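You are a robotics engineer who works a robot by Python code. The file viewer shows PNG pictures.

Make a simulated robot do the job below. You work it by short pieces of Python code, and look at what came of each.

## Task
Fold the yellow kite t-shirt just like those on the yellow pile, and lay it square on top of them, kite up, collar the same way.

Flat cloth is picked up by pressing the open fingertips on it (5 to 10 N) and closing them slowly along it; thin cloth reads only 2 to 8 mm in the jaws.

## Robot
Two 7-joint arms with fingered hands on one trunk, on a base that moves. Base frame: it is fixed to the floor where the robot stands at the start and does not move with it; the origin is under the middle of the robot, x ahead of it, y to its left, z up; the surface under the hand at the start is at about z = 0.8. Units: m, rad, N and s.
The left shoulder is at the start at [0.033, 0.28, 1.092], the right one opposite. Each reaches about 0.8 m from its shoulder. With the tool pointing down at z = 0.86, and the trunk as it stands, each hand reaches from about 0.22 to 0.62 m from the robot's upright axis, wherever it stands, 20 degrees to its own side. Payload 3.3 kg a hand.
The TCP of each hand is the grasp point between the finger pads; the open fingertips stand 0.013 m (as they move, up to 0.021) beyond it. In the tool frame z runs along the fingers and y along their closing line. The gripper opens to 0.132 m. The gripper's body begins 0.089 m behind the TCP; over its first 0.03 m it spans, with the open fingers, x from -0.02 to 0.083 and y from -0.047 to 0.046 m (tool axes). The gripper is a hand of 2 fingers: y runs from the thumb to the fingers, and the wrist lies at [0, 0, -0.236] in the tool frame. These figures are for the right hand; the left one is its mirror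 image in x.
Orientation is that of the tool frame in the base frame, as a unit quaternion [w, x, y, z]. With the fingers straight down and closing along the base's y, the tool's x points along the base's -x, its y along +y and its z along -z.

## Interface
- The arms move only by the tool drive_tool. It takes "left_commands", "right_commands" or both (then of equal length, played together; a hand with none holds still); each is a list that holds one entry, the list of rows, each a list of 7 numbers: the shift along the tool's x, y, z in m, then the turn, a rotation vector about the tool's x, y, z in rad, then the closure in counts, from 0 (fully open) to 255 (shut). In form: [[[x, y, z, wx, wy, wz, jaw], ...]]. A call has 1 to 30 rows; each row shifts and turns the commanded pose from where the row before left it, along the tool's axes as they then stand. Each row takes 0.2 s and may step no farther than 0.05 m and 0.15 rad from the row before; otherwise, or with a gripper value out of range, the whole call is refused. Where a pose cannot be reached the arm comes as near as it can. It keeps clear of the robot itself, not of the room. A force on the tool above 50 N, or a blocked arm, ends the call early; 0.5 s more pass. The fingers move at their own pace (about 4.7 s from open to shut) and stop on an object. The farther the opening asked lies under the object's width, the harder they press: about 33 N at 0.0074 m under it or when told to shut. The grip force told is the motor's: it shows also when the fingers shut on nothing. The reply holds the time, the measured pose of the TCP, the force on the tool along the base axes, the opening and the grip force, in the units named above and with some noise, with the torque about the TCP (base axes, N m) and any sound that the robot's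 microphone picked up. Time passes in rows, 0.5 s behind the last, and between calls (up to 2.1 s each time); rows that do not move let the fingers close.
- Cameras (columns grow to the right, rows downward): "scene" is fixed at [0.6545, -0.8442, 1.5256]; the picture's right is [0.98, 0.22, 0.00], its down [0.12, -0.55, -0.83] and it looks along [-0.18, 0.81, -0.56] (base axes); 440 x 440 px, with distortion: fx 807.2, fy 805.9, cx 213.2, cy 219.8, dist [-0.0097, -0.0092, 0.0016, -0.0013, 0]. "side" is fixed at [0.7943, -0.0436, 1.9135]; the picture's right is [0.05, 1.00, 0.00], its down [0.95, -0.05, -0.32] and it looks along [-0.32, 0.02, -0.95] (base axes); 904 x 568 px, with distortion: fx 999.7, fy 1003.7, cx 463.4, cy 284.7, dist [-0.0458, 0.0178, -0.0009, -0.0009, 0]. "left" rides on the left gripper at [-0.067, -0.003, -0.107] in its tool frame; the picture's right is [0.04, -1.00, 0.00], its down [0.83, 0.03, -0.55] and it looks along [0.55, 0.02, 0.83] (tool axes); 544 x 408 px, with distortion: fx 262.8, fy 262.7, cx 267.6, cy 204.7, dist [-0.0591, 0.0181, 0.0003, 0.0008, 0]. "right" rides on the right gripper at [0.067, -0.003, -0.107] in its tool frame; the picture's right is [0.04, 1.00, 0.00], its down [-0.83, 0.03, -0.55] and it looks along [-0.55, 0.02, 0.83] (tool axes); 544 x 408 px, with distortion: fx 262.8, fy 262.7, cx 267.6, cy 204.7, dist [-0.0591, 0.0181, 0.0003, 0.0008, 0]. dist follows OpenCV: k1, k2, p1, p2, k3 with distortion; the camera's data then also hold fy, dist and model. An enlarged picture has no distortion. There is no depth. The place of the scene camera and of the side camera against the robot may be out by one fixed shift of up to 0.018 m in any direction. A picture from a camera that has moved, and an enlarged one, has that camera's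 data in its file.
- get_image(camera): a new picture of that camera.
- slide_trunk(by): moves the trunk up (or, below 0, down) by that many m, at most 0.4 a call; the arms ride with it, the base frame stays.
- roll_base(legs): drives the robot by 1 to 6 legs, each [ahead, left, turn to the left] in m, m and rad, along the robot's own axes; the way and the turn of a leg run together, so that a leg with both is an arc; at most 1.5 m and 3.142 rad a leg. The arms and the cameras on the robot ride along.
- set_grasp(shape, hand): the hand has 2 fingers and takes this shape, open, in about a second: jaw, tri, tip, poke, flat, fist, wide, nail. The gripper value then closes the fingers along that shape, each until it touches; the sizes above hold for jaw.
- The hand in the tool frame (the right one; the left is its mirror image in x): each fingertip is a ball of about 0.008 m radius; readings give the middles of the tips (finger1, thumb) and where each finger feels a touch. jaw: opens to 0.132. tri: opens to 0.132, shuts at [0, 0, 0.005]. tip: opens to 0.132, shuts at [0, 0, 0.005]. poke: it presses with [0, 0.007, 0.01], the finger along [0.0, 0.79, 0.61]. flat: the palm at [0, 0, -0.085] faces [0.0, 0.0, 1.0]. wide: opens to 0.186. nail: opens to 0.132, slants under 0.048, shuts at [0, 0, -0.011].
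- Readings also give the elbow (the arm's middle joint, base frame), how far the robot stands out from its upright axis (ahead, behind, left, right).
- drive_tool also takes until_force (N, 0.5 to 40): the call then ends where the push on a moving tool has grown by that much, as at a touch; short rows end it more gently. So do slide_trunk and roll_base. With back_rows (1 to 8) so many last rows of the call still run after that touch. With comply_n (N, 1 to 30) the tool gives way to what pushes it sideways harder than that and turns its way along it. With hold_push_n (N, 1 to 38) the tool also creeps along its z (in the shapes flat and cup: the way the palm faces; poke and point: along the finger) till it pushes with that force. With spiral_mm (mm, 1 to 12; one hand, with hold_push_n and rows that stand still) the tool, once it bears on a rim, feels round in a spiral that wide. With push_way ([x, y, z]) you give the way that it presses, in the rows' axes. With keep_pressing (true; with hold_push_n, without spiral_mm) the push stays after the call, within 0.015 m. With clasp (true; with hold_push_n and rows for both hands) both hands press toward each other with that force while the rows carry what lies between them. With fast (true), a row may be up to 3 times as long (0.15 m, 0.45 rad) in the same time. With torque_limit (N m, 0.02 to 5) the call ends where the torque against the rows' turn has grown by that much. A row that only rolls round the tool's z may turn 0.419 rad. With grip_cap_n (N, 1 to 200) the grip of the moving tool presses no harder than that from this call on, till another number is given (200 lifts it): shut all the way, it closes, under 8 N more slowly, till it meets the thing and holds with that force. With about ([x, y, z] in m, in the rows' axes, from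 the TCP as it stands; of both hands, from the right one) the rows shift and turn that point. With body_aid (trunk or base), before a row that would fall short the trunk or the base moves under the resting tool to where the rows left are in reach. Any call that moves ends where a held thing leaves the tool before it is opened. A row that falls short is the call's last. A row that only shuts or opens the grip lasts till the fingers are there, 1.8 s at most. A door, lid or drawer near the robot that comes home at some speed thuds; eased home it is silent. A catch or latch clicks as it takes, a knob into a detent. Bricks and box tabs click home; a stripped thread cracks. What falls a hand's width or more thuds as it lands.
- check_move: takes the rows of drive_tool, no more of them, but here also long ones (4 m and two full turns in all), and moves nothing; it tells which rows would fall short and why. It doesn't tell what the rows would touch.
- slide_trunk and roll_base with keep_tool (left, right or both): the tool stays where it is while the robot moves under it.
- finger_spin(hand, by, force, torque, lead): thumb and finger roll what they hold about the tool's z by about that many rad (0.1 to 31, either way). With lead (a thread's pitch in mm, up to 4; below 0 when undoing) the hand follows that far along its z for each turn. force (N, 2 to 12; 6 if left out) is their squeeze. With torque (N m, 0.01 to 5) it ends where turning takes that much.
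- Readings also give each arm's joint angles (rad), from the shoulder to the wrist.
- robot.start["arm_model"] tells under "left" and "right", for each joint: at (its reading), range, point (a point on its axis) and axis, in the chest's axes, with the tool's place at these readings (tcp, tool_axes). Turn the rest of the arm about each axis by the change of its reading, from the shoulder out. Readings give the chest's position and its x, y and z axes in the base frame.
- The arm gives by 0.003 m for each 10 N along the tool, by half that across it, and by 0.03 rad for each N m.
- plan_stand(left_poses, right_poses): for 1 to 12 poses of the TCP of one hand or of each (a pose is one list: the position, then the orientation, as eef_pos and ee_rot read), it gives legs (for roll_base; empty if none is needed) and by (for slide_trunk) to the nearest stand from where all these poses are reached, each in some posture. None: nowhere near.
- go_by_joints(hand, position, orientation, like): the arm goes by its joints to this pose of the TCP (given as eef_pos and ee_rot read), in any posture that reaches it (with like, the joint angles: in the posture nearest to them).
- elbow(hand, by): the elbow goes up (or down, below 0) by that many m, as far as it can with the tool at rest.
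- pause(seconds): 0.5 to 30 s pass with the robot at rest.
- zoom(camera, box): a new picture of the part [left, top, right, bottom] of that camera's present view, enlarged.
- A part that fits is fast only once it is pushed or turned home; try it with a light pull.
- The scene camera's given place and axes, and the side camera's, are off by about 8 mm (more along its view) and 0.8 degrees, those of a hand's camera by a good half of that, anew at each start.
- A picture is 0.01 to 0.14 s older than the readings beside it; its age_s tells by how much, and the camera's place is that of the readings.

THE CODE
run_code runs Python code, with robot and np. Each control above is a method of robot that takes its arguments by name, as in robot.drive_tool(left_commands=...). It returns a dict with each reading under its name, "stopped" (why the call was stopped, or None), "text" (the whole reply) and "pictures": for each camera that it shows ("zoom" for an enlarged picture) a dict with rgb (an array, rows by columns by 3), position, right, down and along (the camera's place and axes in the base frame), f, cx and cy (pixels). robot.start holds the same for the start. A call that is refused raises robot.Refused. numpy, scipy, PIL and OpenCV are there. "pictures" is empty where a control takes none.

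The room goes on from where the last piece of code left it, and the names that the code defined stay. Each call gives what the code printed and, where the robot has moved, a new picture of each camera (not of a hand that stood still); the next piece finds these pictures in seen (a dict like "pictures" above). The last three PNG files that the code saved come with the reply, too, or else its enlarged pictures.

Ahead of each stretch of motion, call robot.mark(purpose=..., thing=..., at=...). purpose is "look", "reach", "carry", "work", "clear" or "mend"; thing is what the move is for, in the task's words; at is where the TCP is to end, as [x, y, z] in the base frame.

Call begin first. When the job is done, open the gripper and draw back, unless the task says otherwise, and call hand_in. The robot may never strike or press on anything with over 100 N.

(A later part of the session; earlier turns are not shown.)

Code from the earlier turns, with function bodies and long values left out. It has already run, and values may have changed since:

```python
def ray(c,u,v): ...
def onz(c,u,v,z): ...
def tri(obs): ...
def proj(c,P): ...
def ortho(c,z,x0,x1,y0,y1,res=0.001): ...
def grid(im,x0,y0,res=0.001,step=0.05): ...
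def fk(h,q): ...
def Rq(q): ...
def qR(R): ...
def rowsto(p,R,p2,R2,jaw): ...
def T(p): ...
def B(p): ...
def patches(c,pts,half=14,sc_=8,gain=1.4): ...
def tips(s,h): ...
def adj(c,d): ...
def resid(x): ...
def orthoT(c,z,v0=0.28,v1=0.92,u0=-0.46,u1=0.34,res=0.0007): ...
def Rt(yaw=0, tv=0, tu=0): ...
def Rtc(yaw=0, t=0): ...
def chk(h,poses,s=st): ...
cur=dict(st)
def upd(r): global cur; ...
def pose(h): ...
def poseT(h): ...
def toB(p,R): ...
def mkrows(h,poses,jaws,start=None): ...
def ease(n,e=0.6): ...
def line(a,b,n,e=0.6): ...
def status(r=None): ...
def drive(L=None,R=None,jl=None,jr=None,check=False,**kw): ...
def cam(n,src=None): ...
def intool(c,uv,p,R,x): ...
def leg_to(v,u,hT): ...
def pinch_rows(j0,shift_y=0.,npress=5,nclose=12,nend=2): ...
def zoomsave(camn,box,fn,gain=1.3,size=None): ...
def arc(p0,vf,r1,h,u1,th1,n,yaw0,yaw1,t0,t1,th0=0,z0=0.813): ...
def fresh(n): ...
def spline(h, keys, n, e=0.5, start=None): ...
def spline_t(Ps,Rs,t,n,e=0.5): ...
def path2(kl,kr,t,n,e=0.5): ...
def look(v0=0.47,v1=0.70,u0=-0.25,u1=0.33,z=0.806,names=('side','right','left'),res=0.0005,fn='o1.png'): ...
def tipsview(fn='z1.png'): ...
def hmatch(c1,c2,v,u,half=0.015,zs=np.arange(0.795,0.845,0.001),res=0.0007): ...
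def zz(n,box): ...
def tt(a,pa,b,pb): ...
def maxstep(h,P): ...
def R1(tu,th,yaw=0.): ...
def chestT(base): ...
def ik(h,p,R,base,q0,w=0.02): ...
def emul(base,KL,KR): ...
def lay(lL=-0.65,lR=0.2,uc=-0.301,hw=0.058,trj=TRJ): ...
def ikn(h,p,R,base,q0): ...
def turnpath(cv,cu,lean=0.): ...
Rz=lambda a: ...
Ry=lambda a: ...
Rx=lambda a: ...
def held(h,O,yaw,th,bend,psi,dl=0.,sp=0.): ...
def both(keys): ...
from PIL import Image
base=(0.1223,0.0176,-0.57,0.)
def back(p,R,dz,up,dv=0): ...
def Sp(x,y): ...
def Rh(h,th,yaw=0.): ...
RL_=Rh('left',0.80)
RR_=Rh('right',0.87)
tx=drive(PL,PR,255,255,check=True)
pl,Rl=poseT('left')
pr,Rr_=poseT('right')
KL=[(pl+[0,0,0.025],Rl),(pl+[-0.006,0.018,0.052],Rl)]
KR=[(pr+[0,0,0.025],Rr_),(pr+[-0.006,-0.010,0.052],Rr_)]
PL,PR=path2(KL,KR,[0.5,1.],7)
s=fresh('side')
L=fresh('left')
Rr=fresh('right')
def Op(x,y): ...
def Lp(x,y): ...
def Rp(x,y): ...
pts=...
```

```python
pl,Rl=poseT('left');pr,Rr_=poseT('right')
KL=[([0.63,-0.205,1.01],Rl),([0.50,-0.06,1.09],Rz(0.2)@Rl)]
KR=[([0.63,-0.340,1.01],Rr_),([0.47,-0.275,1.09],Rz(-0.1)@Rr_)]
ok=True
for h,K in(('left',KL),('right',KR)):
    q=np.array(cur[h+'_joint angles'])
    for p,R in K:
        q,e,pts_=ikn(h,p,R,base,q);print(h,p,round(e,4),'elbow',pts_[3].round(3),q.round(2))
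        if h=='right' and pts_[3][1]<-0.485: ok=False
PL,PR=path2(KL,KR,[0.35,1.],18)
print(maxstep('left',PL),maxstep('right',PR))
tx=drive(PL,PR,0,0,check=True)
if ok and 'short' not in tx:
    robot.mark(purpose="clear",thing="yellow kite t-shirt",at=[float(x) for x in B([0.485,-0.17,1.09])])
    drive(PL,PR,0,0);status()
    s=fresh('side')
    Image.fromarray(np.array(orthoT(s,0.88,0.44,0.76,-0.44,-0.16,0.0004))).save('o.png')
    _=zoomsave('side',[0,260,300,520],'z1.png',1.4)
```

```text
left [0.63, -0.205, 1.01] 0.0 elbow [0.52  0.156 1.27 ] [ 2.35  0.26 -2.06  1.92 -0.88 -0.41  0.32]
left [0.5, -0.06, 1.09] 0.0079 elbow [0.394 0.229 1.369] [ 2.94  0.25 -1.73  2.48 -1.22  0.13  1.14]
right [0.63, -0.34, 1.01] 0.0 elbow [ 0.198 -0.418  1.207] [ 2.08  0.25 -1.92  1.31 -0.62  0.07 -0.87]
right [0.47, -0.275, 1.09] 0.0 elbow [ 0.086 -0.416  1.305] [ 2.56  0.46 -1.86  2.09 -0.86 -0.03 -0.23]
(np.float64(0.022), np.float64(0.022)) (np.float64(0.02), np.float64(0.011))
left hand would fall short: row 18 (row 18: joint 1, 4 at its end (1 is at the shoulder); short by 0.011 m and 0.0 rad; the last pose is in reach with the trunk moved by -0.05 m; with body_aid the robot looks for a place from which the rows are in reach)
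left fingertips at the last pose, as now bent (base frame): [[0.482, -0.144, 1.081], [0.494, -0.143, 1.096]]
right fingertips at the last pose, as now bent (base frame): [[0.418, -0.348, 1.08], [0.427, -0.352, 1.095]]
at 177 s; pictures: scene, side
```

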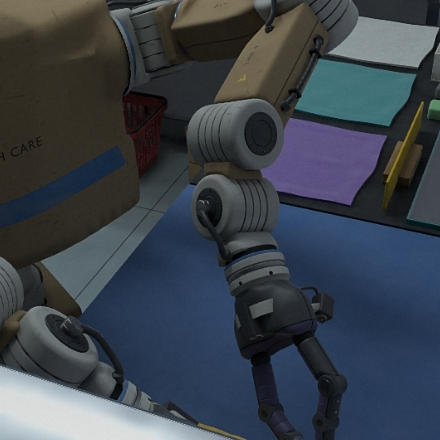

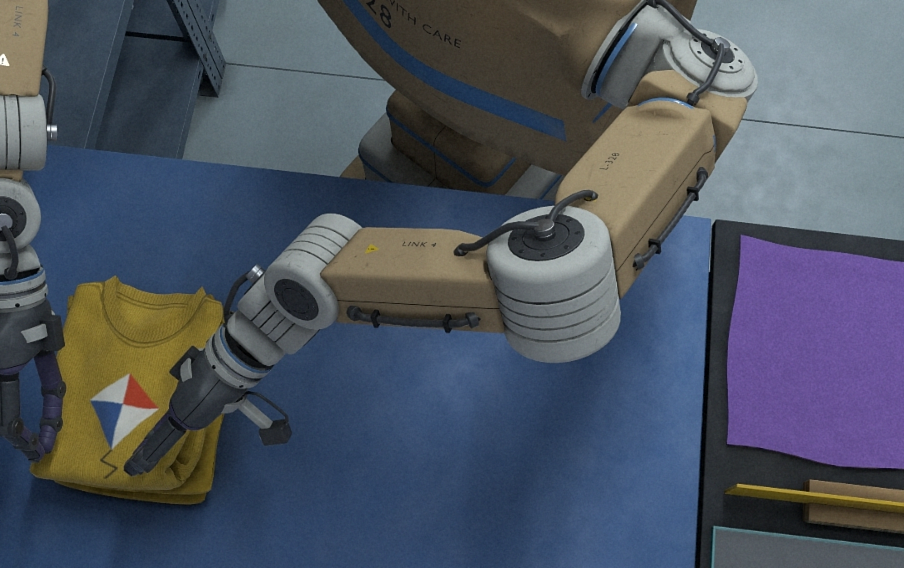

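```python
KL=[([0.645,-0.205,1.01],Rl),([0.565,-0.055,1.07],Rz(0.1)@Rl)]
PL,PR=path2(KL,KR,[0.35,1.],18)
print(maxstep('left',PL),maxstep('right',PR))
tx=drive(PL,PR,0,0,check=True)
if 'short' not in tx:
    robot.mark(purpose="clear",thing="yellow kite t-shirt",at=[float(x) for x in B([0.52,-0.165,1.08])])
    drive(PL,PR,0,0);status()
    s=fresh('side')
    Image.fromarray(np.array(orthoT(s,0.88,0.44,0.76,-0.44,-0.16,0.0004))).save('o.png')
    _=zoomsave('side',[0,260,300,520],'z1.png',1.4)
```

```text
(np.float64(0.019), np.float64(0.011)) (np.float64(0.02), np.float64(0.011))
every row is in reach
left fingertips at the last pose, as now bent (base frame): [[0.546, -0.15, 1.061], [0.558, -0.15, 1.076]]
right fingertips at the last pose, as now bent (base frame): [[0.418, -0.348, 1.08], [0.427, -0.352, 1.095]]
t 181.6 stopped None base [0.1236, -0.0027, -0.735] chest [0.1356, -0.0137, 1.0917]
left T [ 0.5655 -0.0558  1.0702] z-axis [ 0.61 -0.55 -0.57] F [ 0.2 -0.2 -0.1] gap 0.1313 grip 0.1 elbow [0.42  0.277 1.355] 
   q [2.967, 0.424, -2.155, 2.515, -0.915, -0.175, 0.784] tips [[0.0, 0.0746, 0.0053], [0.0002, -0.0746, 0.0041]]
right T [ 0.47   -0.2752  1.0904] z-axis [ 0.78  0.02 -0.63] F [ 0.8 -0.7  0. ] gap 0.132 grip 0.2 elbow [ 0.092 -0.425  1.296] 
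   q [2.512, 0.476, -1.765, 2.094, -0.955, -0.037, -0.229] tips [[0.0004, 0.0742, 0.0054], [-0.0004, -0.074, 0.0052]]
at 182 s; pictures: scene, right, left, side, o.png, z1.png
```

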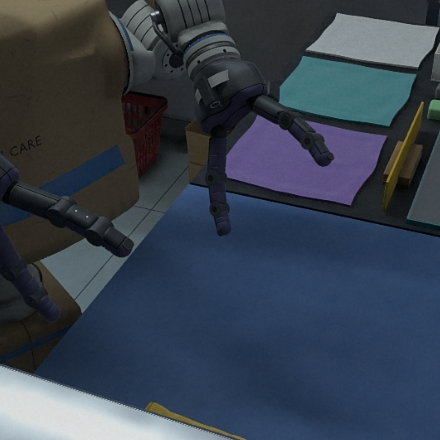

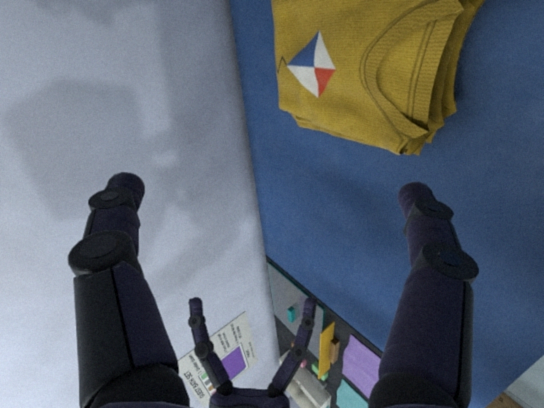

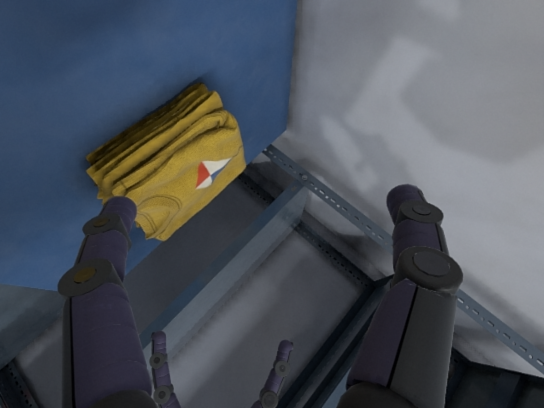

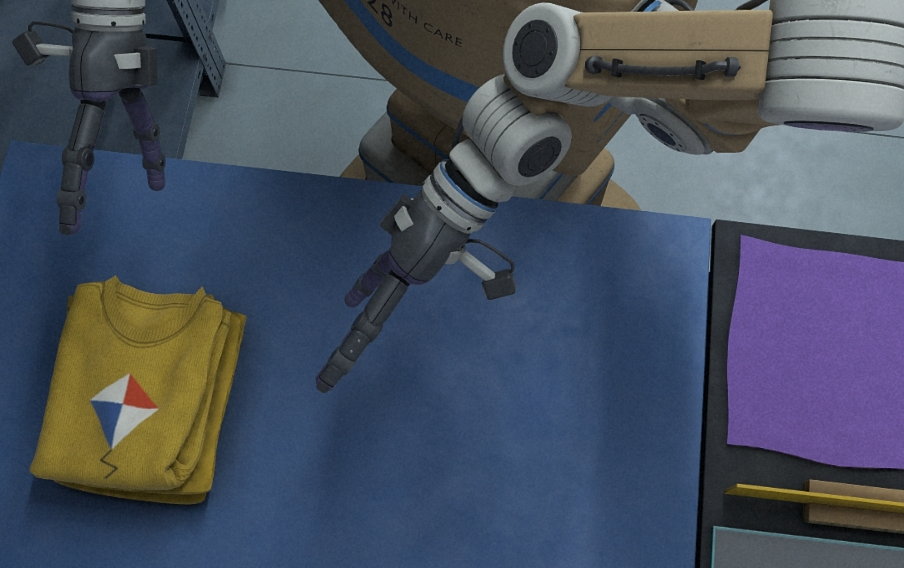

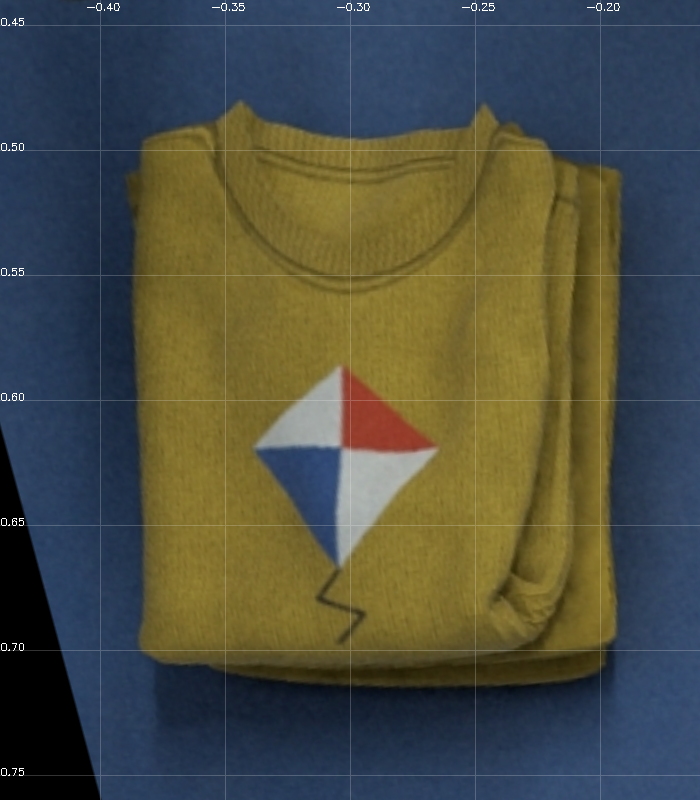

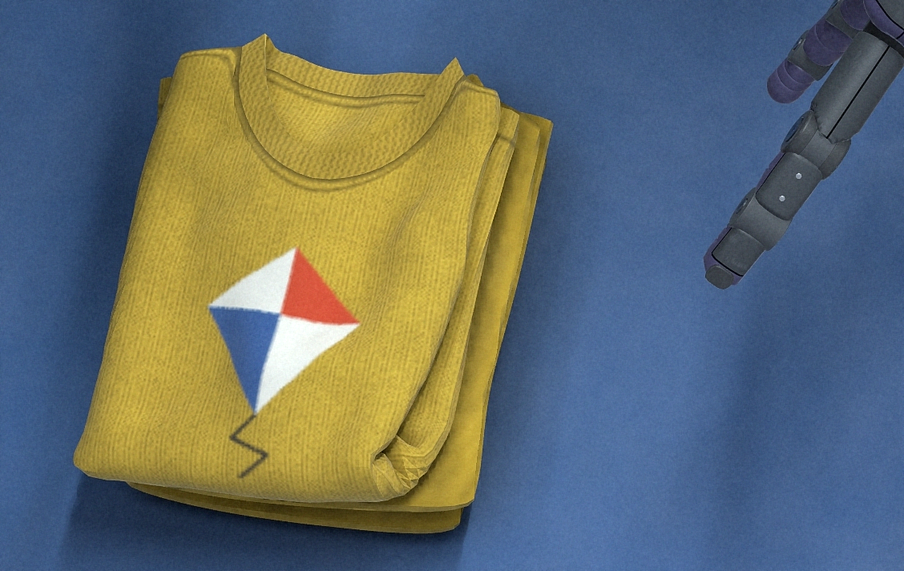

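```python
_=zoomsave('left',[70,70,270,250],'z2.png',1.7)
_=zoomsave('right',[260,0,500,180],'z3.png',1.5)
```

```text
at 182 s; pictures: z2.png, z3.png
```

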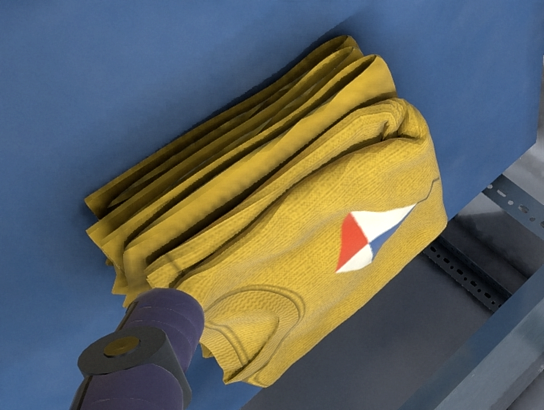

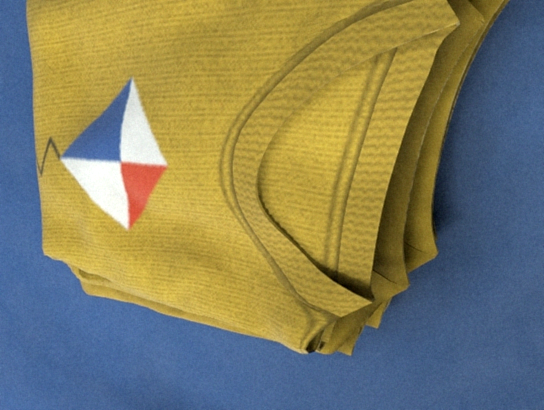

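Request:
hand_in()

```text
Handed in.
```

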